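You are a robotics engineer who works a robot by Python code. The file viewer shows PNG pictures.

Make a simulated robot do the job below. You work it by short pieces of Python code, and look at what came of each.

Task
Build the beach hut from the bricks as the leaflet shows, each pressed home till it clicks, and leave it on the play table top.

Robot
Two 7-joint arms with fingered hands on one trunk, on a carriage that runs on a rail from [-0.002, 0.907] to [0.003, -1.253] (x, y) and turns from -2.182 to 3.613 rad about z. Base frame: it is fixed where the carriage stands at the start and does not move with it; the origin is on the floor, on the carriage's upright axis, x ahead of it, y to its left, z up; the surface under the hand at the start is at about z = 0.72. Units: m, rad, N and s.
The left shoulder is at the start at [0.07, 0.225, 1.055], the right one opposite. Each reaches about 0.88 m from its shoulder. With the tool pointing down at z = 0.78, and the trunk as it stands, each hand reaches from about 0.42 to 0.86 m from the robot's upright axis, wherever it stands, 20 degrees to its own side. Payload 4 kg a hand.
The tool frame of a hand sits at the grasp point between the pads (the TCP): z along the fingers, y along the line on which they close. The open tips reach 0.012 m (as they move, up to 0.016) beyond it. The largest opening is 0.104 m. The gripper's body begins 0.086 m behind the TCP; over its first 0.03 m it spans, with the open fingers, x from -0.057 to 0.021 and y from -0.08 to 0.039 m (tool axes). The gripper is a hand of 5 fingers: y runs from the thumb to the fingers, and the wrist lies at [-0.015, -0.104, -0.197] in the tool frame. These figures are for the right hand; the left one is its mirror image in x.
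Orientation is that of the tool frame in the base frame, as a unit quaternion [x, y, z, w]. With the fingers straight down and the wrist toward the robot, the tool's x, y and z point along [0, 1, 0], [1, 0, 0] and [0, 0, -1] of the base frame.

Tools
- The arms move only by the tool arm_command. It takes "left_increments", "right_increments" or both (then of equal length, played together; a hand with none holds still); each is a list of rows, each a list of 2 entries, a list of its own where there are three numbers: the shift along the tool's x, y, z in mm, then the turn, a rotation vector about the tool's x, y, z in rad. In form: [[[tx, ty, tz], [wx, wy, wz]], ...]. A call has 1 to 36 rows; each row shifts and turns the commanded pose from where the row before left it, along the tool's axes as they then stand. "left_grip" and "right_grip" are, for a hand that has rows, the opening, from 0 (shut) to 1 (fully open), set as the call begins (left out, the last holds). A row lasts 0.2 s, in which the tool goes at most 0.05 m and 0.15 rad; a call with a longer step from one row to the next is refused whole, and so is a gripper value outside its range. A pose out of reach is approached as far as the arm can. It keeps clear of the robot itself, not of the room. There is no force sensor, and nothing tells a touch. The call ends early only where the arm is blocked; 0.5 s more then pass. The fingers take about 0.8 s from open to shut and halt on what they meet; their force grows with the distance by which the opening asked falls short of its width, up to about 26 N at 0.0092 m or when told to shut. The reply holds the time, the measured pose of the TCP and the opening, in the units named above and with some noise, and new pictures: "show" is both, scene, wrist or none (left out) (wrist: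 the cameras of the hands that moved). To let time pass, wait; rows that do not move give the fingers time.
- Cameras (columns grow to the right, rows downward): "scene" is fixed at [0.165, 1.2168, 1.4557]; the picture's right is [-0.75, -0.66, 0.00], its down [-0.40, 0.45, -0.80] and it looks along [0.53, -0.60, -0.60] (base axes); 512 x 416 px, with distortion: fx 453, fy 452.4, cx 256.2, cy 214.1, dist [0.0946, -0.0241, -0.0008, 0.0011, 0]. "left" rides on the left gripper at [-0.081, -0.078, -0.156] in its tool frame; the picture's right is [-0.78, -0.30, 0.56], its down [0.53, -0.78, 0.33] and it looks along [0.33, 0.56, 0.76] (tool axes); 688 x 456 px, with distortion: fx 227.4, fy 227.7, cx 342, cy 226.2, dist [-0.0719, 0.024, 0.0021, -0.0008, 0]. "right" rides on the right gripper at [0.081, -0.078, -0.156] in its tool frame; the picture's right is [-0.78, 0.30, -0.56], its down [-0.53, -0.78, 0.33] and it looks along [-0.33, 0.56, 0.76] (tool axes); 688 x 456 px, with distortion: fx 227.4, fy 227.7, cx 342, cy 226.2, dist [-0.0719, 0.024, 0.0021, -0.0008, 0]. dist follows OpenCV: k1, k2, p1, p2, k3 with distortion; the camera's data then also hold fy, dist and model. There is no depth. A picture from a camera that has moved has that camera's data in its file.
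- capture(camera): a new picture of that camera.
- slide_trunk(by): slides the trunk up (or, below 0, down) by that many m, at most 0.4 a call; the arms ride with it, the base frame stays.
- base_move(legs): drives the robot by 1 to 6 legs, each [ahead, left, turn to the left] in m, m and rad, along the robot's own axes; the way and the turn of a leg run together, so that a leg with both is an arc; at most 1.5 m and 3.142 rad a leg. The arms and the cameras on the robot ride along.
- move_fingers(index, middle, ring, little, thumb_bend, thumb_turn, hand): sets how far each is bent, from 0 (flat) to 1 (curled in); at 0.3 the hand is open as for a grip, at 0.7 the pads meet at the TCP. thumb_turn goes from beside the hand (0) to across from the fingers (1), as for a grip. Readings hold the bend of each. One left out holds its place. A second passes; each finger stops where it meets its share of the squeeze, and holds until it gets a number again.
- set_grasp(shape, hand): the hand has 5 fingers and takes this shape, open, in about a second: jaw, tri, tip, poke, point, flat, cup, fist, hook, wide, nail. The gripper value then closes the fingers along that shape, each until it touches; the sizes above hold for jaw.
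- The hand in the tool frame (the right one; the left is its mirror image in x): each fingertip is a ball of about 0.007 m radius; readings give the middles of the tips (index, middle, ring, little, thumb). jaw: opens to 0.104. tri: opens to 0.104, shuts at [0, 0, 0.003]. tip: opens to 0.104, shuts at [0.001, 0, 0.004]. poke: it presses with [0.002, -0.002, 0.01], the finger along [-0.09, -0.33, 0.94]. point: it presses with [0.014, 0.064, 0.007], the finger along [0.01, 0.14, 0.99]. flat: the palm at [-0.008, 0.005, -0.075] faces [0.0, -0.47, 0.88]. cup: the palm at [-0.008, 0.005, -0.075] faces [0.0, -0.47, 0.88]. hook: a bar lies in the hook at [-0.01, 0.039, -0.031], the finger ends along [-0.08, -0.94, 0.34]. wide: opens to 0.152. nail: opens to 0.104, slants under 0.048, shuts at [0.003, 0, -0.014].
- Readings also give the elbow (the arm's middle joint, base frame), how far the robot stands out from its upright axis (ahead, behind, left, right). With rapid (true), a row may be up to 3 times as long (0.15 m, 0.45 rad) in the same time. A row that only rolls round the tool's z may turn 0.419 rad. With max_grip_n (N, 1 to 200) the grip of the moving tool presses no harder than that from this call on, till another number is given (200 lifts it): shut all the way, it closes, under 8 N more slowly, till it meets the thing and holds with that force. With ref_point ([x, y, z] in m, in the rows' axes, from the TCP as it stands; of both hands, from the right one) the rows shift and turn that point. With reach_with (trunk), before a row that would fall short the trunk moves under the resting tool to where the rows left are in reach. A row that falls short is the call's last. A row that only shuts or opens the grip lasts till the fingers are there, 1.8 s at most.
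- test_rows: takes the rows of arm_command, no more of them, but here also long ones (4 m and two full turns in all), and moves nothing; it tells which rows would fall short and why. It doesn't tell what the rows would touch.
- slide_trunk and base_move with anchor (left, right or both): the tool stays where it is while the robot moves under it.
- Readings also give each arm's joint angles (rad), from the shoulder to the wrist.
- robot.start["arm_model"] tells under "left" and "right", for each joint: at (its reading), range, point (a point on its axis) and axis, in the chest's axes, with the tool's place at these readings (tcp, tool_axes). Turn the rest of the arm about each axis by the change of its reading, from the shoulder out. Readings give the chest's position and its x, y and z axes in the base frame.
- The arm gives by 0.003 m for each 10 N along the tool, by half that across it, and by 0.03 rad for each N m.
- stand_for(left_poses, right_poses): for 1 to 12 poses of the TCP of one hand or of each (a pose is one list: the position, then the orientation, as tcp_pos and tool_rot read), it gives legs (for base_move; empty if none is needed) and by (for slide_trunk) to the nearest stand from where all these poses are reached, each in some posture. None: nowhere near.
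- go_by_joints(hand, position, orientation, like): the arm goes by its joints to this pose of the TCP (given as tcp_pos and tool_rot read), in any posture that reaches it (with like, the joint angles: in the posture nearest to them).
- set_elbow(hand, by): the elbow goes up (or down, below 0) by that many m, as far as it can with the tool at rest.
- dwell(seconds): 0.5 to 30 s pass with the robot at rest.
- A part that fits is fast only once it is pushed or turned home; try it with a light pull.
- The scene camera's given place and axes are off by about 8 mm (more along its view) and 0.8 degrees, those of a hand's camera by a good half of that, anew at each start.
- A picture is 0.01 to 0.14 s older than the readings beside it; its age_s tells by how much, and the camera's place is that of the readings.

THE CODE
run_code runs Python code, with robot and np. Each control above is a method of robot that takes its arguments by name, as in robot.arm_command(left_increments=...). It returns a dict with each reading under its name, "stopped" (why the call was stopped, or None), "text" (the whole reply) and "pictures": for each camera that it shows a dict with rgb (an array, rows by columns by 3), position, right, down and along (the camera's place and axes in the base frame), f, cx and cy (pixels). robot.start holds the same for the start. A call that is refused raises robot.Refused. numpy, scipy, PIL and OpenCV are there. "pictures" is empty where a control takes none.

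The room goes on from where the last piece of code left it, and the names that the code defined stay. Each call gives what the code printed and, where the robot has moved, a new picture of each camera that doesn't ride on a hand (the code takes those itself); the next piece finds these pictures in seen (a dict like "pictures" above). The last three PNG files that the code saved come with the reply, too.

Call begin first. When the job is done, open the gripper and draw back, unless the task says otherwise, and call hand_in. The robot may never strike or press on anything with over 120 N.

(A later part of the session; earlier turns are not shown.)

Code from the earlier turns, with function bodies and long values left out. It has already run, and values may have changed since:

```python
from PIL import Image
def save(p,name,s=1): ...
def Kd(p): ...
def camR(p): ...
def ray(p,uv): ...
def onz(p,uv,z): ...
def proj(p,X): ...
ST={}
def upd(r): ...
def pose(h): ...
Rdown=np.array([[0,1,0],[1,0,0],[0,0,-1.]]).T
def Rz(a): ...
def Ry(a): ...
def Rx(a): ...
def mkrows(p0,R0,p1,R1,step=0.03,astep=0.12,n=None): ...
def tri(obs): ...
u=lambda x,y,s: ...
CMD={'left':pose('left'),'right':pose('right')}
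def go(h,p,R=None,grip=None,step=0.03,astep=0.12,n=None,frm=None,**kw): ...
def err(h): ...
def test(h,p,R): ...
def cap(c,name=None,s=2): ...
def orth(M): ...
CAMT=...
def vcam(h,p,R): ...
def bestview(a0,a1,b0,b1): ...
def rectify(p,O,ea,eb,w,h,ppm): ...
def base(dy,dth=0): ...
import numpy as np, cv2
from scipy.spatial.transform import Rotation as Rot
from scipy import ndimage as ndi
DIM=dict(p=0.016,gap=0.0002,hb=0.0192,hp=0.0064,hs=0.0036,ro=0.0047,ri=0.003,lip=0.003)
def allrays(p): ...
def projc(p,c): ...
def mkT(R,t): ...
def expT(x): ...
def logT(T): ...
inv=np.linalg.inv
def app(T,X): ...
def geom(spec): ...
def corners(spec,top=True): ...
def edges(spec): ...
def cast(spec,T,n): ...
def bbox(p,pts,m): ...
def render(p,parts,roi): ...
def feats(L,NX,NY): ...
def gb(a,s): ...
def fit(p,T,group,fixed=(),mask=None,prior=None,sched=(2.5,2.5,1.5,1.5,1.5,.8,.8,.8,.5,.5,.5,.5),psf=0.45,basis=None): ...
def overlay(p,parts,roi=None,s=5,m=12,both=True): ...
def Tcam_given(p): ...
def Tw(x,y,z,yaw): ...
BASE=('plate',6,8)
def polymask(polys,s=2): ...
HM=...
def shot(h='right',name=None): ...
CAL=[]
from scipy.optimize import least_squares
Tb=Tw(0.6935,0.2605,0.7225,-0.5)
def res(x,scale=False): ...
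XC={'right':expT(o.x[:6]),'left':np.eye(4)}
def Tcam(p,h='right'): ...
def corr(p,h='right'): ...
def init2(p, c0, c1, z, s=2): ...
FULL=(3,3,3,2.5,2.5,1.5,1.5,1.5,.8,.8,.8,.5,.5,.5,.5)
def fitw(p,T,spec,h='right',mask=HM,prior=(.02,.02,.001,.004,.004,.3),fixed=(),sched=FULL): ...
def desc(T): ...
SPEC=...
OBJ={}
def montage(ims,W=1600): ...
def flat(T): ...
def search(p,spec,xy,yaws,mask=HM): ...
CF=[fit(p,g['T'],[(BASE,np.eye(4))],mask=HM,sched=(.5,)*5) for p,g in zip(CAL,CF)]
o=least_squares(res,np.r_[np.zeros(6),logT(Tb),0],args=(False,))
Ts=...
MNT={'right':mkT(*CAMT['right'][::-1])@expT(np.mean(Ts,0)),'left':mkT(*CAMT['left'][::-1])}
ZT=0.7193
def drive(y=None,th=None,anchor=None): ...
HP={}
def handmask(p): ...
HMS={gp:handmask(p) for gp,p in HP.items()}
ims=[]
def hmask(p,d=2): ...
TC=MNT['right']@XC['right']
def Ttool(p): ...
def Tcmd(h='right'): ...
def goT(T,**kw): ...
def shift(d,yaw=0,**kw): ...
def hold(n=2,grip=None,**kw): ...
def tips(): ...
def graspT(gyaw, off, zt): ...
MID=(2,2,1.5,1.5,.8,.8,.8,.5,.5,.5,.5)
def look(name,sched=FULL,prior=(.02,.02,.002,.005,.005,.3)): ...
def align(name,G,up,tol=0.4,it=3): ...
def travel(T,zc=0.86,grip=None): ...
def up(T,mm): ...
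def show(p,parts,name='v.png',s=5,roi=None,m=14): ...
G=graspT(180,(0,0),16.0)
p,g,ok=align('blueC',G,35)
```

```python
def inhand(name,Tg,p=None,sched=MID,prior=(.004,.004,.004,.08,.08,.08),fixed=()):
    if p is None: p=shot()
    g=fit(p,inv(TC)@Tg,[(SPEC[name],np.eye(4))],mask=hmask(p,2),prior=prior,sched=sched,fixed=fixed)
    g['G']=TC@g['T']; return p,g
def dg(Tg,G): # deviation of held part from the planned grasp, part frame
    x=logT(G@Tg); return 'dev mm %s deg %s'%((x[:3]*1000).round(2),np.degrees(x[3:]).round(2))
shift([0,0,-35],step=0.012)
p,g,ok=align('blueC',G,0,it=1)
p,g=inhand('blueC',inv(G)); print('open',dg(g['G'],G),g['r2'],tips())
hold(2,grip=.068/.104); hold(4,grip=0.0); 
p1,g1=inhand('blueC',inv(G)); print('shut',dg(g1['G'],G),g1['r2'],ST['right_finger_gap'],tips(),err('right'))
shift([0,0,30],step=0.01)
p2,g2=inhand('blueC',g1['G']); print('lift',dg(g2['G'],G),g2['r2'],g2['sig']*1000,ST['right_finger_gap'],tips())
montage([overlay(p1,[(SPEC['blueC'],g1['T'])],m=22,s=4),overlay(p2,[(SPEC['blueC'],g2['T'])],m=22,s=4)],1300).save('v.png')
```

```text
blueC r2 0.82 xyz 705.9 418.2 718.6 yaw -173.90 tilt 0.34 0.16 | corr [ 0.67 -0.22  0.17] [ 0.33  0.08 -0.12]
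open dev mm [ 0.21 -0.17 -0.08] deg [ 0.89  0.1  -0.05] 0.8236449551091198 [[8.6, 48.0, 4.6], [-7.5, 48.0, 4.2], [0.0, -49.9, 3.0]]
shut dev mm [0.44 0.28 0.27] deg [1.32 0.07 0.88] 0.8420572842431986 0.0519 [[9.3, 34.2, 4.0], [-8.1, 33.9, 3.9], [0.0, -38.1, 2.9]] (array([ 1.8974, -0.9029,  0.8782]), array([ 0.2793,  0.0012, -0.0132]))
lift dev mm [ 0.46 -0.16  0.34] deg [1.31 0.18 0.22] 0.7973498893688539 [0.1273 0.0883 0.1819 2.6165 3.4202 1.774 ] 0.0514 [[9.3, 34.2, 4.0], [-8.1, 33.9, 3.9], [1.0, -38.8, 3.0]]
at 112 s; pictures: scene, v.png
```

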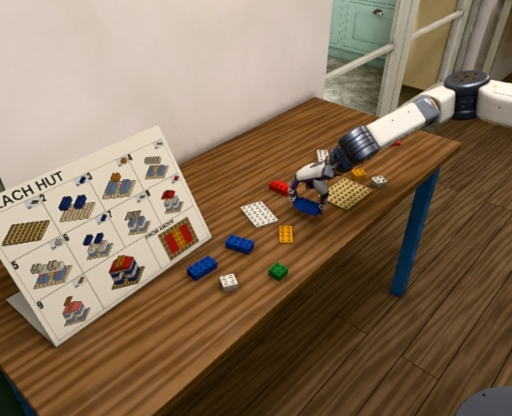

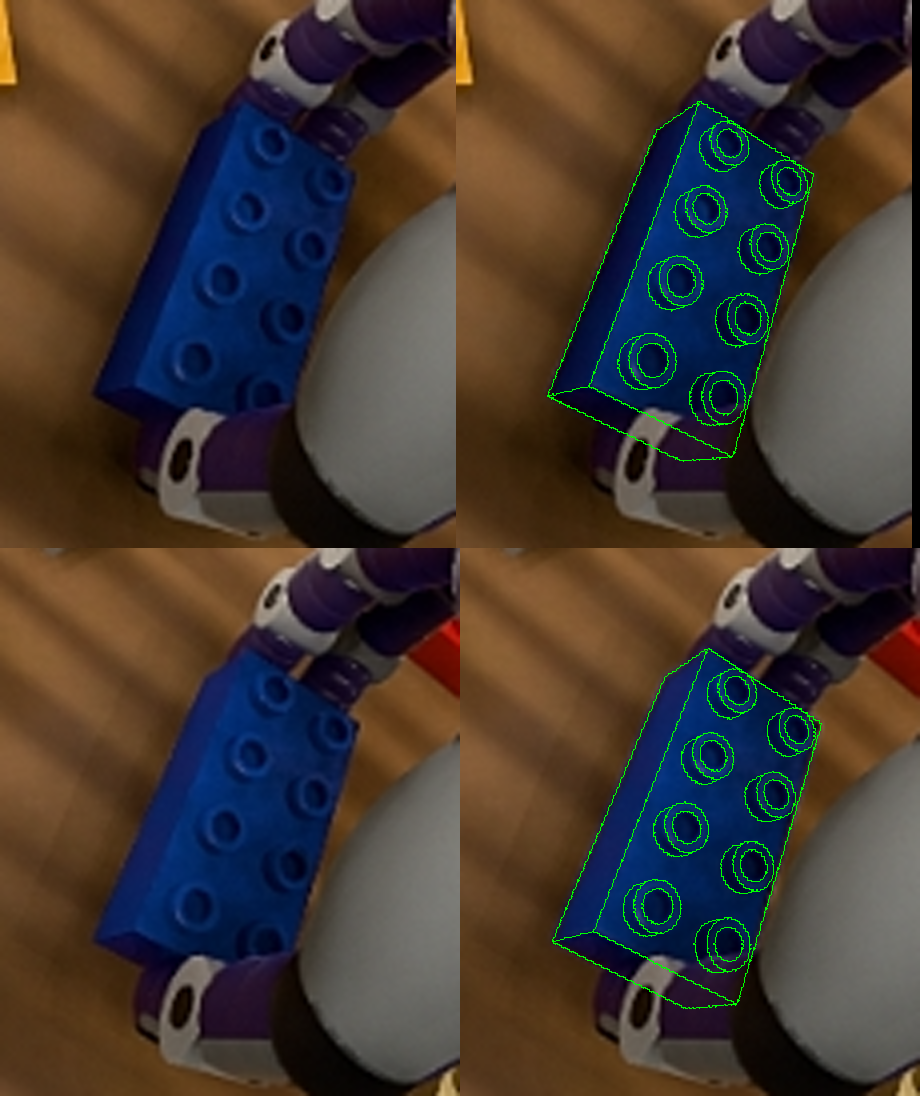

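```python
GAPO=[None]
def hmask(p,d=2):
    gp=p['st']['right_finger_gap'] if p.get('gapo') is None else p['gapo']; ks=np.array(sorted(HMS)); i=np.argsort(abs(ks-gp))
    m=HMS[ks[i[0]]].copy()
    if abs(ks[i[0]]-gp)>0.002: m|=HMS[ks[i[1]]]
    return ndi.binary_dilation(m,iterations=d)
_shot=shot
def shot(h='right',name=None):
    p=_shot(h,name); p['gapo']=GAPO[0]; return p
HUT=[('base',np.eye(4))]
def hutgrp(): return [(SPEC[k],T) for k,T in HUT]
def slot(x,y,z,yaw): return Tw(x/1000,y/1000,z/1000,yaw)
HELD={}
def measure(sched=MID,p=None,gprior=(.003,.003,.003,.05,.05,.05)):
    name=HELD['name']
    if p is None: p=shot()
    C=Tcam(p); Tb_=inv(TC)@HELD['G']
    gh=fit(p,inv(C)@OBJ['base'],hutgrp(),fixed=[(SPEC[name],Tb_)],mask=hmask(p,3),prior=(.005,.005,.003,.01,.01,.05),sched=sched)
    gb_=fit(p,Tb_,[(SPEC[name],np.eye(4))],fixed=[(s,gh['T']@T) for s,T in hutgrp()],mask=hmask(p,2),prior=gprior,sched=sched[-7:])
    OBJ['base']=flat(C@gh['T'])
    rel=inv(gh['T'])@gb_['T']; S=HELD['slot']
    d=(rel[:3,3]-S[:3,3])*1000; rv=np.degrees(Rot.from_matrix(rel[:3,:3]@S[:3,:3].T).as_rotvec())
    tool=inv(gh['T'])@inv(TC)
    return dict(p=p,gh=gh,gb=gb_,d=d,rv=rv,tool=tool,rel=rel)
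def rep(m,tag=''):
    print(tag,'d',m['d'].round(2),'rot',m['rv'].round(2),'| tool',(m['tool'][:3,3]*1000).round(2),'cmdz %.2f'%((CMD['right'][0][2]-ZT)*1000),'| r2 %.2f %.2f'%(m['gh']['r2'],m['gb']['r2']),'| plate %.1f %.1f'%tuple(OBJ['base'][:2,3]*1000))
def view(m,name='v.png',s=4,both=True):
    im=overlay(m['p'],[(s_,m['gh']['T']@T) for s_,T in hutgrp()]+[(SPEC[HELD['name']],m['gb']['T'])],s=s,m=6,both=both)
    if name: Image.fromarray(im).save(name)
    return im
def correct(m,dz,tilt=(0,0),gain=1.0):
    # move so that the held part stands dz mm over its seat
    B=OBJ['base'][:3,:3]; d=-(m['d']-[0,0,dz])*gain/1000; rv=-np.radians([tilt[0],tilt[1],m['rv'][2]])*gain
    dR=Rot.from_rotvec(B@rv).as_matrix(); T=Tcmd(); c=(T@HELD['G'])[:3,3]
    return go('right',c+dR@(T[:3,3]-c)+B@d,dR@T[:3,:3],step=0.008)
GAPO[0]=0.06
HELD.update(name='blueC',G=g2['G'],slot=slot(0,-32,6.4,180))
Gn=inv(G).copy()
travel(up(OBJ['base']@HELD['slot']@G,14),zc=0.79)
m=measure(FULL); rep(m); view(m)
```

```text
d [ 1.86 -0.27 15.06] rot [-1.22  0.31  0.1 ] | tool [  2.4  -32.4   37.26] cmdz 36.80 | r2 0.91 0.82 | plate 693.9 257.2
at 116 s; pictures: scene, v.png
```

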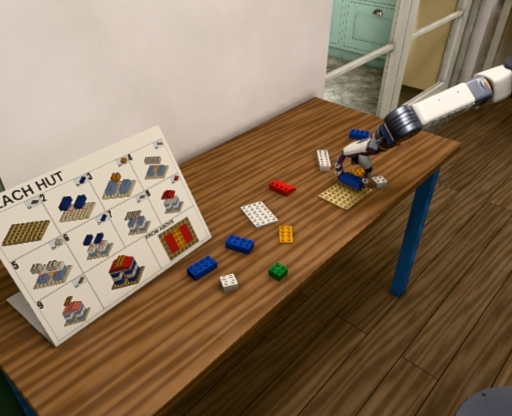

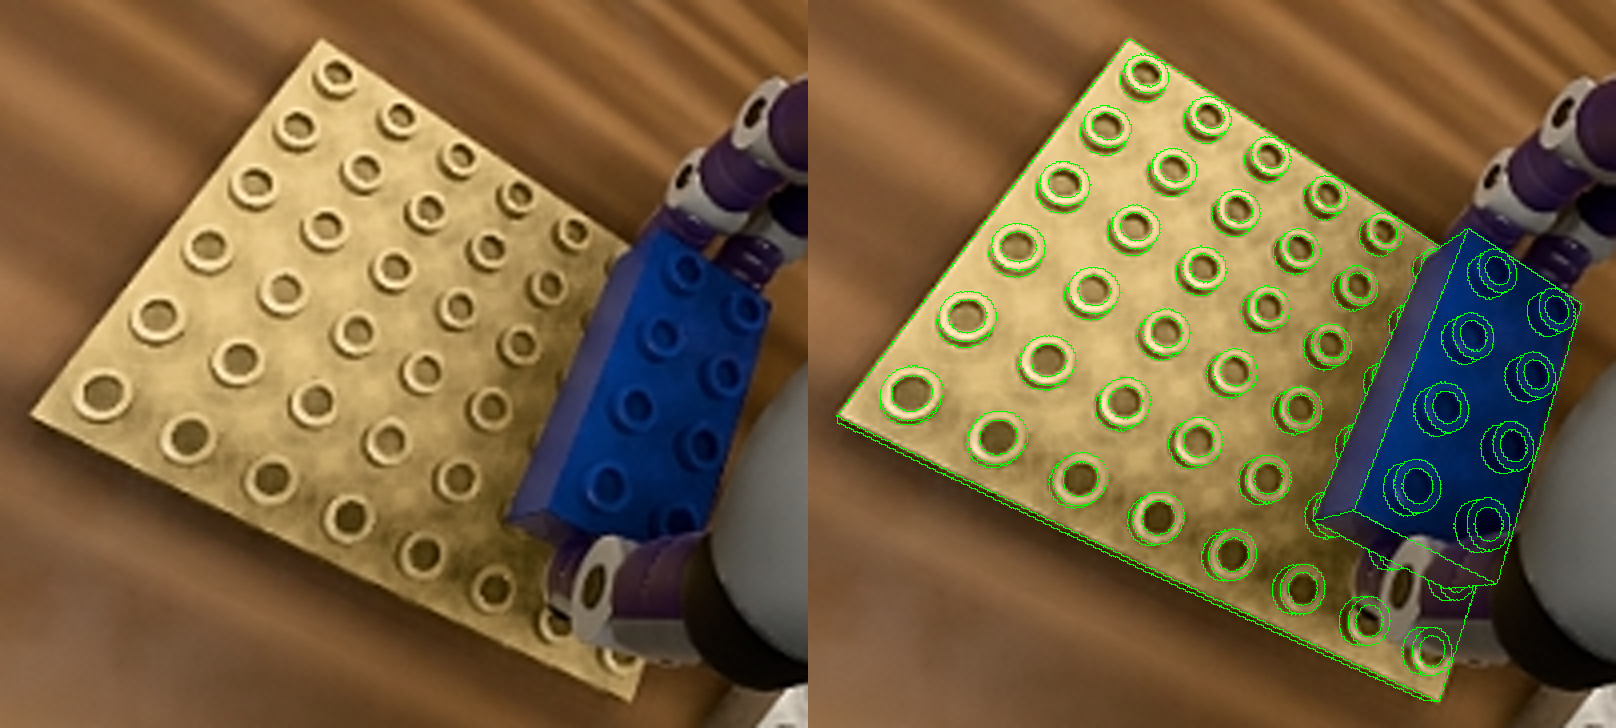

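```python
correct(m,7,tilt=(-0.4,0.2))
m=measure(); rep(m)
correct(m,6)
m=measure(); rep(m)
correct(m,5)
for i in range(7):
    m=measure(); rep(m); print('   ',ST['right_finger_gap'],tips(),err('right')[0].round(1))
    shift([0,0,-1])
m=measure(); rep(m); view(m)
```

```text
d [-0.79 -0.13  7.56] rot [-0.92 -0.03  0.09] | tool [ -0.37 -32.35  29.8 ] cmdz 28.74 | r2 0.91 0.83 | plate 692.7 258.5
 d [0.29 0.28 6.18] rot [-1.03  0.07 -0.42] | tool [  0.78 -31.94  28.33] cmdz 27.17 | r2 0.91 0.83 | plate 694.4 257.4
 d [-0.56 -0.22  4.88] rot [-1.14  0.11  0.11] | tool [ -0.02 -32.45  26.96] cmdz 25.99 | r2 0.91 0.86 | plate 694.1 257.3
    0.0513 [[9.3, 34.2, 4.0], [-8.1, 33.9, 3.9], [1.0, -38.8, 3.0]] [ 2.4 -0.2  1. ]
 d [-0.61 -0.18  4.18] rot [-1.22  0.12 -0.  ] | tool [ -0.01 -32.44  26.1 ] cmdz 24.99 | r2 0.92 0.85 | plate 693.9 256.4
    0.0513 [[9.3, 34.2, 4.0], [-8.1, 33.9, 3.9], [1.0, -38.8, 3.0]] [ 1.4 -0.   1.2]
 d [-0.65 -0.1   3.93] rot [-0.77 -0.03 -0.06] | tool [ -0.02 -32.42  25.77] cmdz 23.99 | r2 0.92 0.86 | plate 693.9 256.4
    0.0513 [[9.3, 34.2, 4.0], [-8.1, 33.9, 3.9], [1.0, -38.8, 3.0]] [ 1.4 -0.   1.9]
 d [-0.6  -0.14  3.82] rot [-0.76 -0.04 -0.06] | tool [ -0.02 -32.42  25.59] cmdz 22.99 | r2 0.92 0.86 | plate 694.0 257.6
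    0.0513 [[9.3, 34.2, 4.0], [-8.1, 33.9, 3.9], [1.0, -38.8, 3.0]] [1.4 0.1 2.7]
 d [-0.61 -0.07  3.97] rot [-0.73 -0.14 -0.04] | tool [  0.   -32.38  25.5 ] cmdz 21.99 | r2 0.92 0.87 | plate 693.9 257.5
    0.0513 [[9.3, 34.2, 4.0], [-8.1, 33.9, 3.9], [1.0, -38.8, 3.0]] [ 2.6 -0.5  3.2]
 d [-0.6  -0.04  3.95] rot [-0.7  -0.13 -0.01] | tool [  0.01 -32.37  25.49] cmdz 20.99 | r2 0.92 0.87 | plate 693.9 257.6
    0.0513 [[9.3, 34.2, 4.0], [-8.1, 33.9, 3.9], [1.0, -38.8, 3.0]] [ 2.6 -0.5  4.2]
 d [-0.71 -0.05  3.92] rot [-0.73  0.08 -0.03] | tool [  0.23 -32.23  25.38] cmdz 19.99 | r2 0.91 0.86 | plate 693.9 257.5
    0.0512 [[9.3, 34.2, 4.0], [-8.1, 33.9, 3.9], [0.3, -38.3, 2.4]] [ 2.8 -0.3  5.2]
 d [-0.52 -0.02  3.8 ] rot [-0.62 -0.27  0.24] | tool [  0.38 -32.06  25.23] cmdz 18.99 | r2 0.91 0.85 | plate 693.9 257.5
at 126 s; pictures: scene, v.png
```

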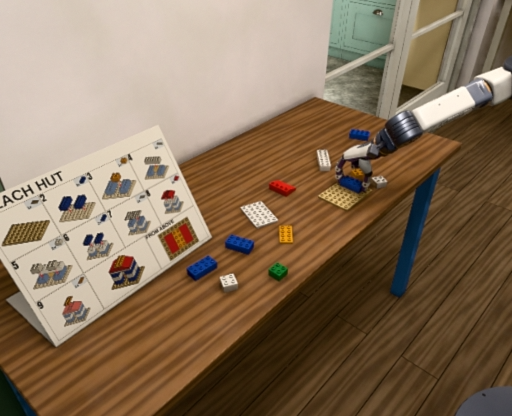

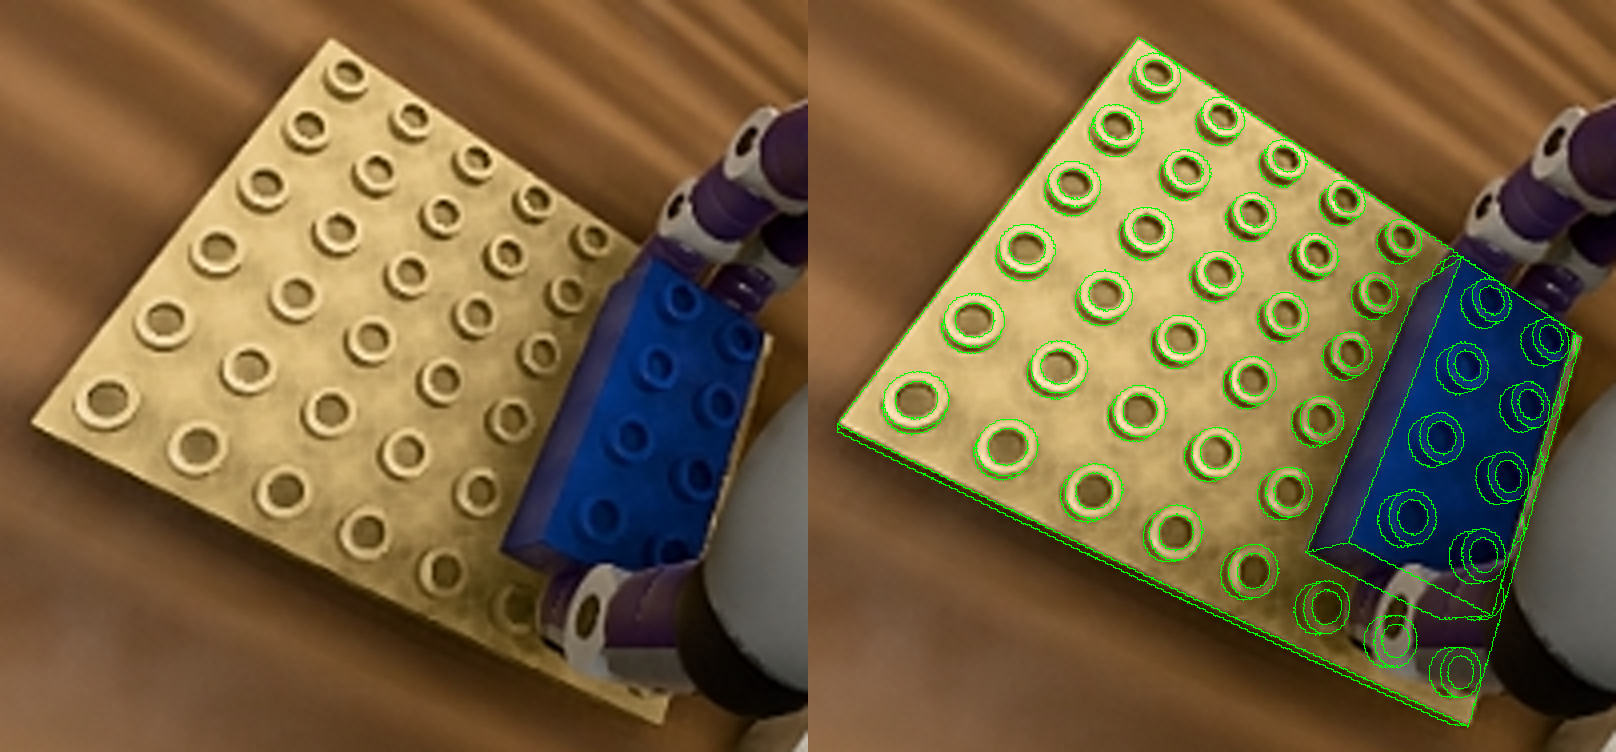

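```python
for i in range(7): shift([0,0,1])
m=measure(); rep(m)
for i in range(3):
    if np.abs(m['d'][:2]).max()<0.15 and abs(m['rv'][2])<0.2: break
    correct(m,m['d'][2]); m=measure(); rep(m,'c')
for i in range(8):
    shift([0,0,-1])
    m=measure(sched=(.8,.8,.5,.5,.5)); rep(m)
```

```text
d [-1.16  0.19  5.06] rot [-1.13  0.26 -0.14] | tool [  0.11 -32.28  26.93] cmdz 25.99 | r2 0.92 0.85 | plate 693.6 257.7
c d [0.34 0.12 5.06] rot [-1.14  0.21 -0.16] | tool [  1.58 -32.33  26.97] cmdz 25.99 | r2 0.91 0.84 | plate 693.4 257.8
c d [0.4  0.03 4.94] rot [-1.16  0.09  0.37] | tool [  1.53 -32.32  26.97] cmdz 25.99 | r2 0.91 0.84 | plate 694.6 257.4
c d [-0.14 -1.03  4.66] rot [-1.05 -0.09  0.44] | tool [  0.78 -33.07  26.82] cmdz 25.99 | r2 0.92 0.83 | plate 694.4 258.0
 d [-0.21 -0.96  3.65] rot [-1.03  0.12  0.4 ] | tool [  0.81 -33.03  25.79] cmdz 24.99 | r2 0.92 0.85 | plate 694.3 257.6
 d [-0.09 -0.59  4.43] rot [-1.26  0.47  0.07] | tool [  1.04 -32.62  26.3 ] cmdz 23.99 | r2 0.89 0.83 | plate 693.5 256.7
 d [ 0.26 -0.55  3.34] rot [-0.82  0.09  0.07] | tool [  1.44 -32.73  25.1 ] cmdz 22.99 | r2 0.92 0.86 | plate 692.9 256.6
 d [ 0.37 -0.55  3.1 ] rot [-0.83 -0.05  0.12] | tool [  1.46 -32.7   24.77] cmdz 21.99 | r2 0.92 0.85 | plate 692.9 256.6
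 d [ 0.45 -0.56  2.85] rot [-0.78 -0.12  0.18] | tool [  1.49 -32.67  24.48] cmdz 20.99 | r2 0.92 0.85 | plate 692.6 257.3
 d [ 0.4  -0.55  2.99] rot [-0.85 -0.1   0.15] | tool [  1.48 -32.66  24.55] cmdz 19.99 | r2 0.92 0.85 | plate 692.7 257.3
 d [ 0.43 -0.55  2.86] rot [-0.84 -0.13  0.18] | tool [  1.51 -32.62  24.32] cmdz 18.99 | r2 0.92 0.85 | plate 692.6 257.3
 d [ 0.46 -0.54  2.81] rot [-0.88 -0.27  0.19] | tool [  1.54 -32.56  24.18] cmdz 17.99 | r2 0.92 0.85 | plate 692.6 257.4
at 140 s; pictures: scene
```

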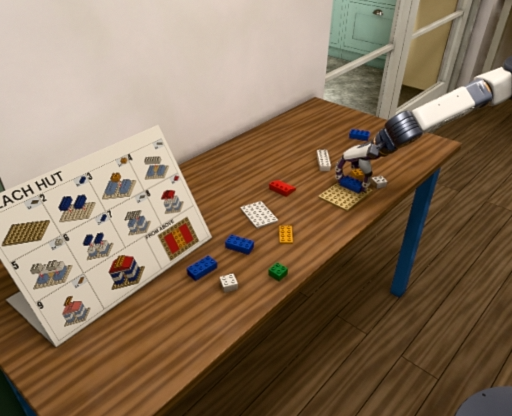

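```python
FAST=(.8,.8,.5,.5,.5)
for i in range(7):
    shift([0,0,-1])
    m=measure(sched=(1.5,1.5)+FAST); rep(m); print('   ',ST['right_finger_gap'],tips(),err('right')[0].round(1),dg(TC@m['gb']['T'],G))
    if m['d'][2]<0.6: break
view(m);
```

```text
d [ 0.33 -0.47  3.01] rot [-1.04 -0.23  0.18] | tool [  1.63 -32.48  24.03] cmdz 16.99 | r2 0.92 0.86 | plate 692.6 257.3
    0.0514 [[9.2, 32.5, 4.0], [-9.8, 33.2, 3.6], [0.3, -38.6, 2.7]] [ 2.9 -1.1  5.7] dev mm [1.37 0.06 1.38] deg [ 1.28 -0.05  0.23]
 d [ 0.43 -0.52  2.82] rot [-1.17 -0.36  0.2 ] | tool [  1.75 -32.42  23.79] cmdz 15.99 | r2 0.92 0.86 | plate 692.6 257.3
    0.0514 [[9.2, 32.5, 4.0], [-9.3, 33.5, 2.7], [0.3, -38.6, 2.7]] [ 3.  -1.   6.5] dev mm [1.4  0.18 1.44] deg [1.45 0.03 0.24]
 d [ 0.57 -0.56  2.59] rot [-1.19 -0.57  0.26] | tool [  1.87 -32.36  23.53] cmdz 14.99 | r2 0.92 0.86 | plate 692.6 257.4
    0.0514 [[9.2, 32.5, 4.0], [-9.3, 33.5, 2.7], [0.3, -38.6, 2.7]] [ 3.1 -0.9  7.4] dev mm [1.4  0.3  1.47] deg [1.55 0.2  0.31]
 d [ 0.57 -0.55  2.62] rot [-1.21 -0.57  0.26] | tool [  1.87 -32.35  23.54] cmdz 13.99 | r2 0.92 0.86 | plate 692.6 257.3
    0.0514 [[9.2, 32.5, 4.0], [-9.3, 33.5, 2.7], [0.3, -38.6, 2.7]] [ 3.2 -0.9  8.4] dev mm [1.4  0.28 1.49] deg [1.55 0.22 0.31]
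 d [ 0.5  -0.59  2.49] rot [-1.28 -0.35  0.22] | tool [  1.97 -32.28  23.36] cmdz 12.99 | r2 0.92 0.85 | plate 692.6 257.3
    0.0514 [[9.2, 32.5, 4.0], [-9.3, 33.5, 2.7], [0.3, -38.6, 2.7]] [ 3.3 -0.8  9.2] dev mm [1.56 0.41 1.54] deg [1.67 0.   0.28]
 d [ 0.57 -0.59  2.39] rot [-1.25 -0.56  0.33] | tool [  2.08 -32.21  23.19] cmdz 11.99 | r2 0.92 0.85 | plate 692.6 257.1
    0.0512 [[9.2, 32.5, 4.0], [-9.3, 33.5, 2.7], [0.3, -38.6, 2.7]] [ 2.7 -0.7 11.5] dev mm [1.6  0.49 1.61] deg [1.67 0.2  0.41]
 d [ 0.51 -0.57  2.35] rot [-1.25 -0.35  0.31] | tool [  2.02 -31.8   23.07] cmdz 10.99 | r2 0.91 0.86 | plate 692.6 257.1
    0.0514 [[8.2, 33.6, 4.3], [-9.3, 33.5, 2.7], [0.3, -38.6, 2.7]] [ 2.6 -0.3 12.3] dev mm [1.59 0.89 1.7 ] deg [ 1.71 -0.03  0.42]
at 146 s; pictures: scene, v.png
```

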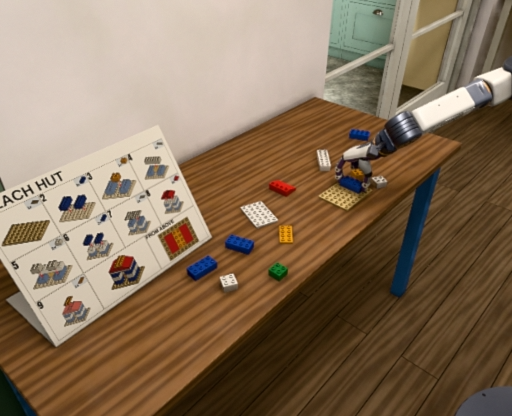

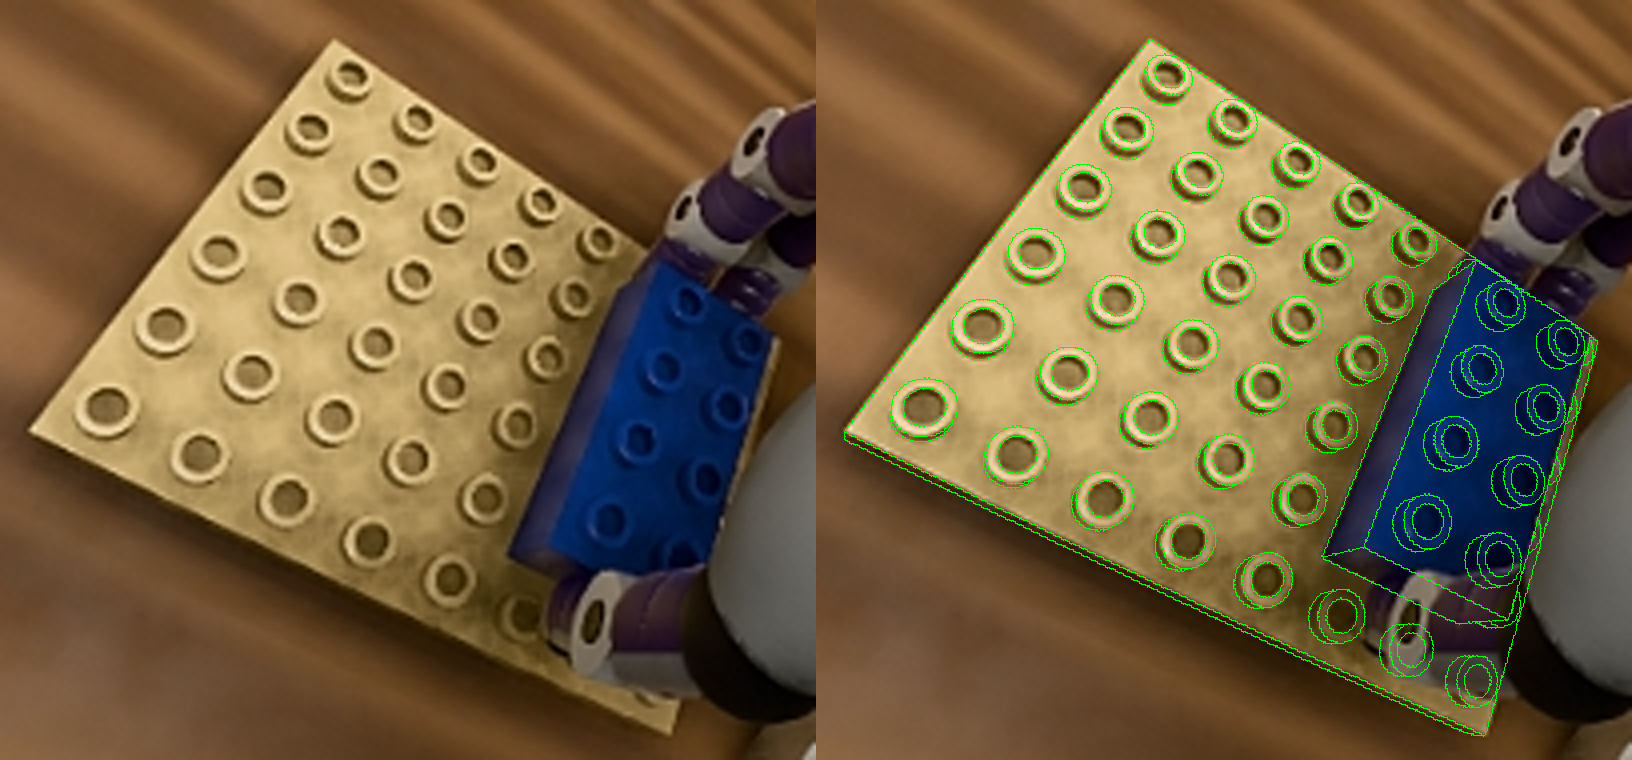

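```python
def measure(sched=MID,p=None,gprior=(.003,.003,.003,.05,.05,.05),hprior=(.005,.005,.003,.01,.01,.05)):
    name=HELD['name']
    if p is None: p=shot()
    C=Tcam(p); Tb_=inv(TC)@HELD['G']
    gh=fit(p,inv(C)@OBJ['base'],hutgrp(),fixed=[(SPEC[name],Tb_)],mask=hmask(p,3),prior=hprior,sched=sched)
    gb_=fit(p,Tb_,[(SPEC[name],np.eye(4))],fixed=[(s,gh['T']@T) for s,T in hutgrp()],mask=hmask(p,2),prior=gprior,sched=sched[-7:])
    OBJ['base']=flat(C@gh['T']); HELD['G']=TC@gb_['T']
    rel=inv(gh['T'])@gb_['T']; S=HELD['slot']
    d=(rel[:3,3]-S[:3,3])*1000; rv=np.degrees(Rot.from_matrix(rel[:3,:3]@S[:3,:3].T).as_rotvec())
    tool=inv(gh['T'])@inv(TC)
    return dict(p=p,gh=gh,gb=gb_,d=d,rv=rv,tool=tool,rel=rel,W=C@gh['T'])
for dz in (4,4,3,1.5,1.5,1.5):
    shift([0,0,dz]); m=measure(); rep(m); print('    ',desc(m['W']),dg(HELD['G'],G))
```

```text
d [ 0.49 -0.57  2.37] rot [-1.31 -0.39  0.25] | tool [  1.95 -31.97  23.29] cmdz 14.99 | r2 0.92 0.86 | plate 692.6 257.0
     xyz 692.6 257.0 719.1 yaw -0.17 tilt 0.08 -0.12 dev mm [1.57 0.71 1.49] deg [ 1.71 -0.01  0.3 ]
 d [ 0.5  -0.52  2.6 ] rot [-1.35 -0.6   0.26] | tool [  1.71 -32.01  23.64] cmdz 18.99 | r2 0.92 0.85 | plate 692.6 257.1
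     xyz 692.6 257.1 719.1 yaw -0.16 tilt 0.11 -0.12 dev mm [1.3  0.59 1.37] deg [1.63 0.25 0.34]
 d [ 0.34 -0.5   2.78] rot [-1.46 -0.44  0.16] | tool [  1.67 -32.08  24.  ] cmdz 21.99 | r2 0.92 0.86 | plate 693.9 256.7
     xyz 693.9 256.7 718.7 yaw -0.01 tilt 0.16 -0.33 dev mm [1.38 0.47 1.18] deg [1.63 0.22 0.28]
 d [ 0.29 -0.51  2.73] rot [-1.44 -0.27  0.14] | tool [  1.74 -32.03  24.12] cmdz 23.49 | r2 0.92 0.86 | plate 693.7 256.5
     xyz 693.7 256.5 718.7 yaw -0.00 tilt 0.14 -0.31 dev mm [1.5  0.52 1.02] deg [1.6  0.09 0.29]
 d [ 0.31 -0.5   2.74] rot [-1.41 -0.24  0.1 ] | tool [  1.71 -32.06  24.22] cmdz 24.99 | r2 0.91 0.86 | plate 692.4 256.8
     xyz 692.4 256.8 720.5 yaw -0.05 tilt -0.23 0.02 dev mm [1.48 0.59 0.93] deg [ 1.98 -0.04  0.27]
 d [ 0.29 -0.5   2.73] rot [-1.39 -0.18  0.1 ] | tool [  1.72 -32.06  24.23] cmdz 26.49 | r2 0.91 0.86 | plate 692.3 256.0
     xyz 692.3 256.0 721.6 yaw -0.09 tilt -0.31 0.04 dev mm [1.5  0.6  0.92] deg [ 1.97 -0.1   0.26]
at 152 s; pictures: scene
```

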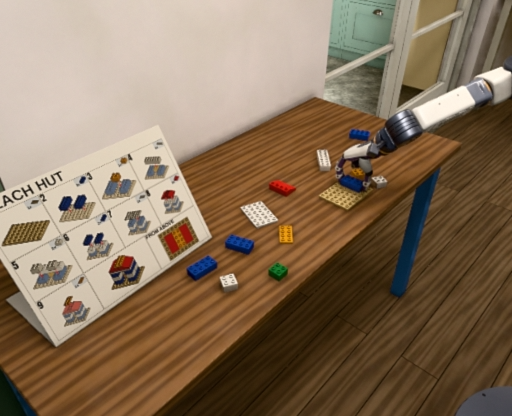

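```python
shift([0,0,-1.5]);shift([0,0,-1.5]);shift([0,0,-1])
hold(4,grip=.078/.104); GAPO[0]=None
shift([0,0,35],step=0.01)
def check(name,S,p=None,sched=MID,grp=None,start=None,prior=(.002,.002,.003,.03,.03,.03),pr=True,tag=''):
    """pose of a placed part against its slot; the hut without it is the reference"""
    if p is None: p=shot()
    C=Tcam(p); grp=[(SPEC[k],T) for k,T in HUT if k!=name] if grp is None else grp
    S0_=S if start is None else start; mk=hmask(p,3)
    H0=inv(C)@OBJ['base']
    gh=fit(p,H0,grp+[(SPEC[name],S0_)],mask=mk,prior=(.005,.005,.003,.01,.01,.05),sched=sched[:6])
    gh=fit(p,gh['T'],grp,fixed=[(SPEC[name],gh['T']@S0_)],mask=mk,prior=(.003,.003,.003,.01,.01,.05),sched=sched[-5:])
    gb_=fit(p,gh['T']@S0_,[(SPEC[name],np.eye(4))],fixed=[(s,gh['T']@T) for s,T in grp],mask=mk,prior=prior,sched=sched[-8:])
    OBJ['base']=flat(C@gh['T']); rel=inv(gh['T'])@gb_['T']
    d=(rel[:3,3]-S[:3,3])*1000; rv=np.degrees(Rot.from_matrix(rel[:3,:3]@S[:3,:3].T).as_rotvec())
    m=dict(p=p,gh=gh,gb=gb_,d=d,rv=rv,tool=inv(gh['T'])@inv(TC),rel=rel,W=C@gh['T'],parts=[(s,gh['T']@T) for s,T in grp]+[(SPEC[name],gb_['T'])])
    if pr: rep(m,tag)
    return m
S=HELD['slot']; ims=[]
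m=check('blueC',S,start=up(S,2.5)); 
for yaw,d in [(0,(0,-.09,.07)),(0,(-.08,-.02,.06)),(70,(.03,-.06,.06))]:
    travel(Tw(*(OBJ['base'][:3,3]+d),yaw)@mkT(Rdown,[0,0,0]),zc=0.79)
    m=check('blueC',S,start=up(S,2.5)); ims.append(overlay(m['p'],m['parts'],s=3,m=4))
montage(ims,1500).save('v.png')
```

```text
d [ 0.08 -0.27  2.91] rot [-1.14  0.03  0.1 ] | tool [  2.64 -31.71  58.66] cmdz 57.49 | r2 0.90 0.89 | plate 691.1 256.3
 d [0.37 0.   2.34] rot [-0.37 -0.35  0.14] | tool [  0.57 -90.9   70.15] cmdz 69.86 | r2 0.93 0.83 | plate 692.0 255.7
 d [ 0.32 -0.17  2.98] rot [-1.12 -0.17  0.04] | tool [-79.09 -21.19  61.77] cmdz 60.23 | r2 0.92 0.82 | plate 692.7 257.5
 d [0.45 0.43 2.22] rot [-0.53 -0.64 -0.06] | tool [ 32.81 -60.65  60.6 ] cmdz 59.91 | r2 0.93 0.86 | plate 691.9 256.5
at 166 s; pictures: scene, v.png
```

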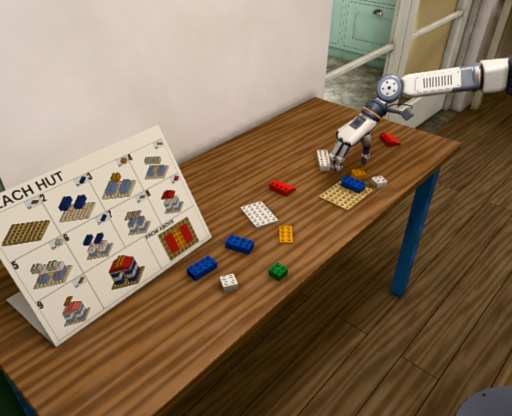

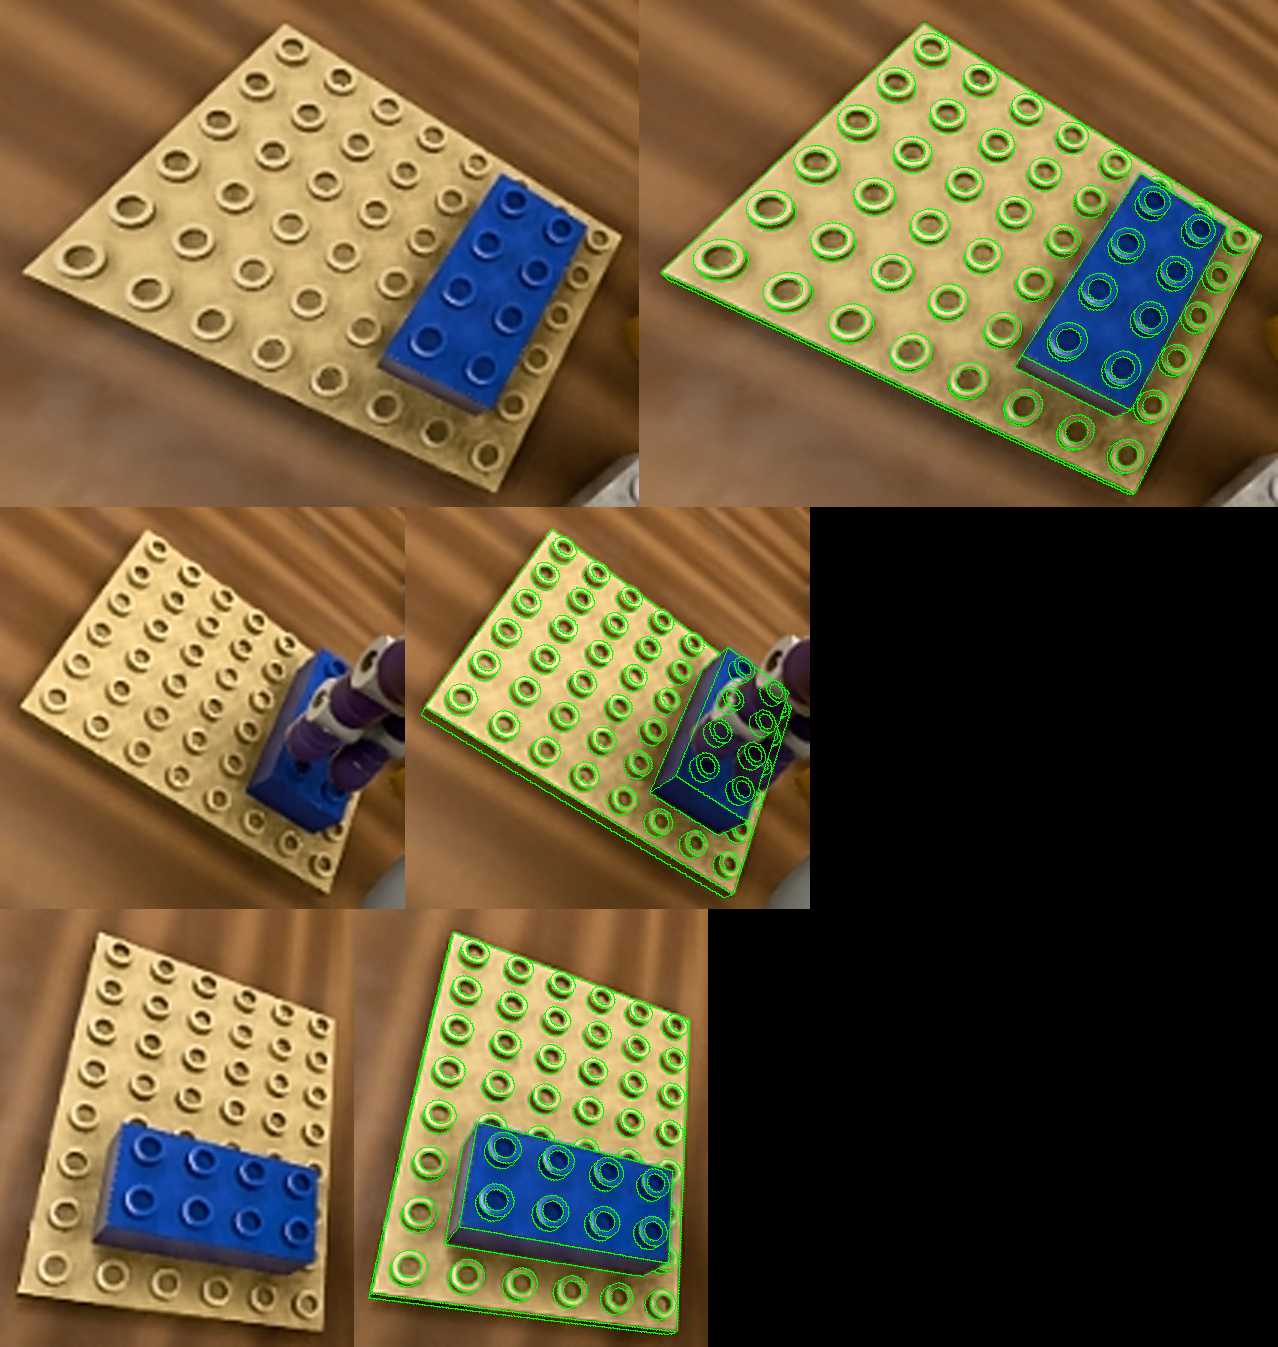

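```python
travel(mkT(Rdown,[0.64,0.03,0.78]),zc=0.80,grip=0.0)
p=shot(); print(ST['right_finger_gap'],tips()); HMS[0.0]=ndi.binary_fill_holes(handmask(p))|(HMS[.028]&(np.arange(688)[None,:]>365))
def pressT(x,y,z,yaw=0): return OBJ['base']@mkT(Rz(yaw)@Rdown,np.array([x,y,z])/1000)
travel(pressT(0,-32,52),zc=0.79)
m=check('blueC',S,start=up(S,2.5))
def totool(m,x,y,z):
    d=np.array([x,y,z])/1000-m['tool'][:3,3]; shift(OBJ['base'][:3,:3]@d*1000,step=0.008)
totool(m,0,-32,46)
m=check('blueC',S,start=m['rel']); z0=m['tool'][2,3]*1000-(CMD['right'][0][2]-ZT)*1000
for i in range(9):
    shift([0,0,-2]); m=check('blueC',S,start=m['rel'])
    print('    F~%.0f'%((m['tool'][2,3]*1000-(CMD['right'][0][2]-ZT)*1000-z0)/.3),tips())
    if m['d'][2]<0.8: break
show(m['p'],m['parts'],s=4,m=5)
```

```text
0.0 [[10.5, 0.1, 3.1], [-8.7, -0.1, 2.3], [0.4, 1.0, -0.5]]
 d [ 0.35 -0.38  2.35] rot [-0.89 -0.3   0.04] | tool [  0.65 -32.55  52.38] cmdz 52.11 | r2 0.91 0.87 | plate 690.9 256.0
 d [ 0.29 -0.33  2.57] rot [-1.01 -0.27  0.09] | tool [ -0.01 -31.84  46.21] cmdz 45.73 | r2 0.91 0.86 | plate 690.9 256.0
 d [ 0.31 -0.43  2.34] rot [-1.07 -0.1   0.17] | tool [ -0.2  -31.82  44.6 ] cmdz 43.73 | r2 0.91 0.87 | plate 692.9 256.5
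    F~1 [[8.3, 0.9, 3.4], [-8.7, -0.1, 2.3], [-0.1, 1.0, 0.2]]
 d [ 0.38 -0.46  2.36] rot [-1.19 -0.23  0.19] | tool [ -1.24 -32.61  43.07] cmdz 41.73 | r2 0.91 0.83 | plate 693.0 257.4
    F~3 [[8.3, 0.9, 3.4], [-8.7, -0.1, 2.3], [-0.1, 1.0, 0.2]]
 d [ 0.38 -0.54  2.14] rot [-1.25 -0.13  0.19] | tool [ -1.28 -32.82  42.7 ] cmdz 39.73 | r2 0.91 0.81 | plate 693.7 257.0
    F~8 [[8.7, 0.1, 2.5], [-9.1, 0.1, 3.3], [-1.3, -0.8, 1.1]]
 d [ 0.37 -0.51  2.16] rot [-1.16 -0.19  0.16] | tool [ -1.23 -32.84  42.55] cmdz 37.73 | r2 0.91 0.81 | plate 693.7 257.0
    F~14 [[8.2, -1.3, 2.5], [-9.1, 0.1, 3.3], [-1.3, -0.8, 1.1]]
 d [ 0.36 -0.49  2.3 ] rot [-1.34 -0.19  0.22] | tool [ -1.11 -32.78  42.39] cmdz 35.73 | r2 0.91 0.82 | plate 693.4 257.2
    F~21 [[8.2, -1.3, 2.5], [-10.1, -0.1, 3.3], [-1.3, -0.8, 1.1]]
 d [ 0.35 -0.44  2.47] rot [-1.34 -0.36  0.25] | tool [ -0.93 -32.76  42.15] cmdz 33.73 | r2 0.91 0.84 | plate 693.5 257.2
    F~26 [[8.2, -1.3, 2.5], [-10.1, -0.1, 3.3], [-1.3, -0.8, 1.1]]
 d [ 0.31 -0.46  2.42] rot [-1.4  -0.26  0.29] | tool [ -0.78 -32.72  41.98] cmdz 31.73 | r2 0.91 0.84 | plate 694.7 257.6
    F~33 [[8.2, -1.3, 2.5], [-10.1, -0.1, 3.3], [-1.3, -0.8, 1.1]]
 d [ 0.37 -0.43  2.32] rot [-1.25 -0.19  0.24] | tool [ -0.55 -32.7   41.67] cmdz 29.73 | r2 0.91 0.85 | plate 694.7 257.7
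    F~38 [[8.2, -1.3, 2.5], [-10.1, -0.1, 3.3], [-1.3, -0.8, 1.1]]
 d [ 0.31 -0.43  2.3 ] rot [-0.88 -0.12  0.23] | tool [ -0.59 -32.89  41.42] cmdz 27.73 | r2 0.91 0.84 | plate 692.9 255.4
    F~44 [[8.2, -1.3, 2.5], [-10.1, -0.1, 3.3], [-1.3, -0.8, 1.1]]
at 185 s; pictures: scene, v.png
```

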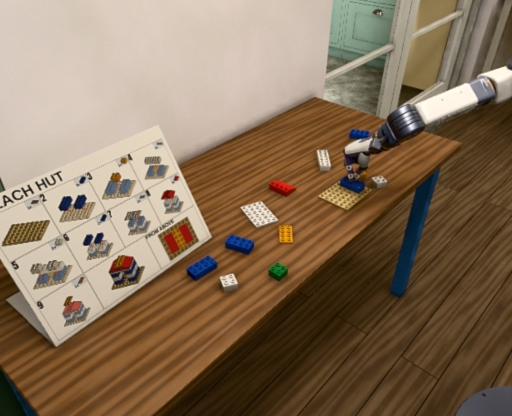

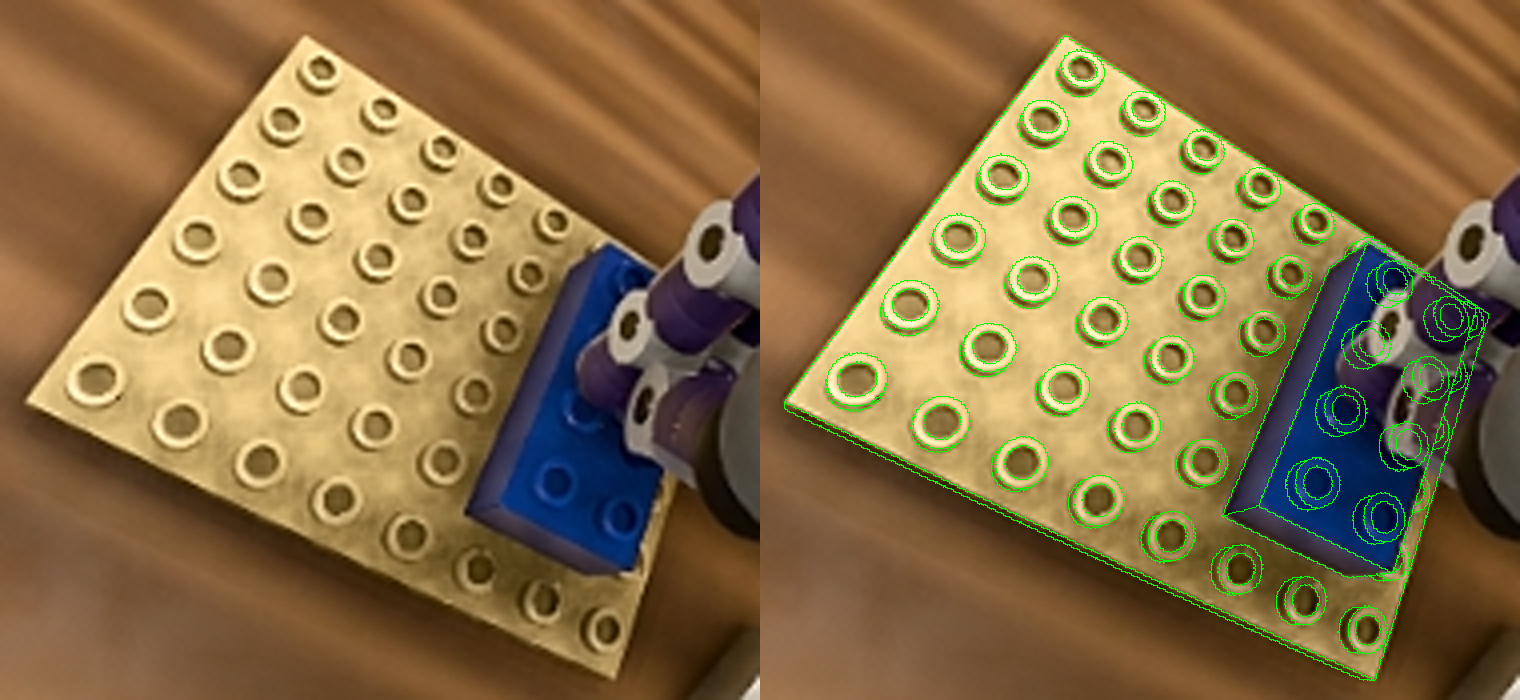

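```python
for i in range(5):
    shift([0,0,-2]); m=check('blueC',S,start=m['rel'])
    print('    F~%.0f'%((m['tool'][2,3]*1000-(CMD['right'][0][2]-ZT)*1000-z0)/.3),tips(),err('right'),ST['chest position'])
    if m['d'][2]<0.8: break
show(m['p'],m['parts'],s=4,m=5)
```

```text
d [ 0.19 -0.19  0.65] rot [-0.93  0.05  0.29] | tool [ -0.48 -32.97  38.81] cmdz 25.73 | r2 0.91 0.83 | plate 694.4 257.5
    F~42 [[8.2, -1.3, 2.5], [-10.1, -0.1, 3.3], [-1.3, -0.8, 1.1]] (array([ 2.3585, -1.0585, 12.0671]), array([ 0.1646, -0.8099, -0.1978])) [-0.0033, 0.3316, 1.0577]
at 186 s; pictures: scene, v.png
```

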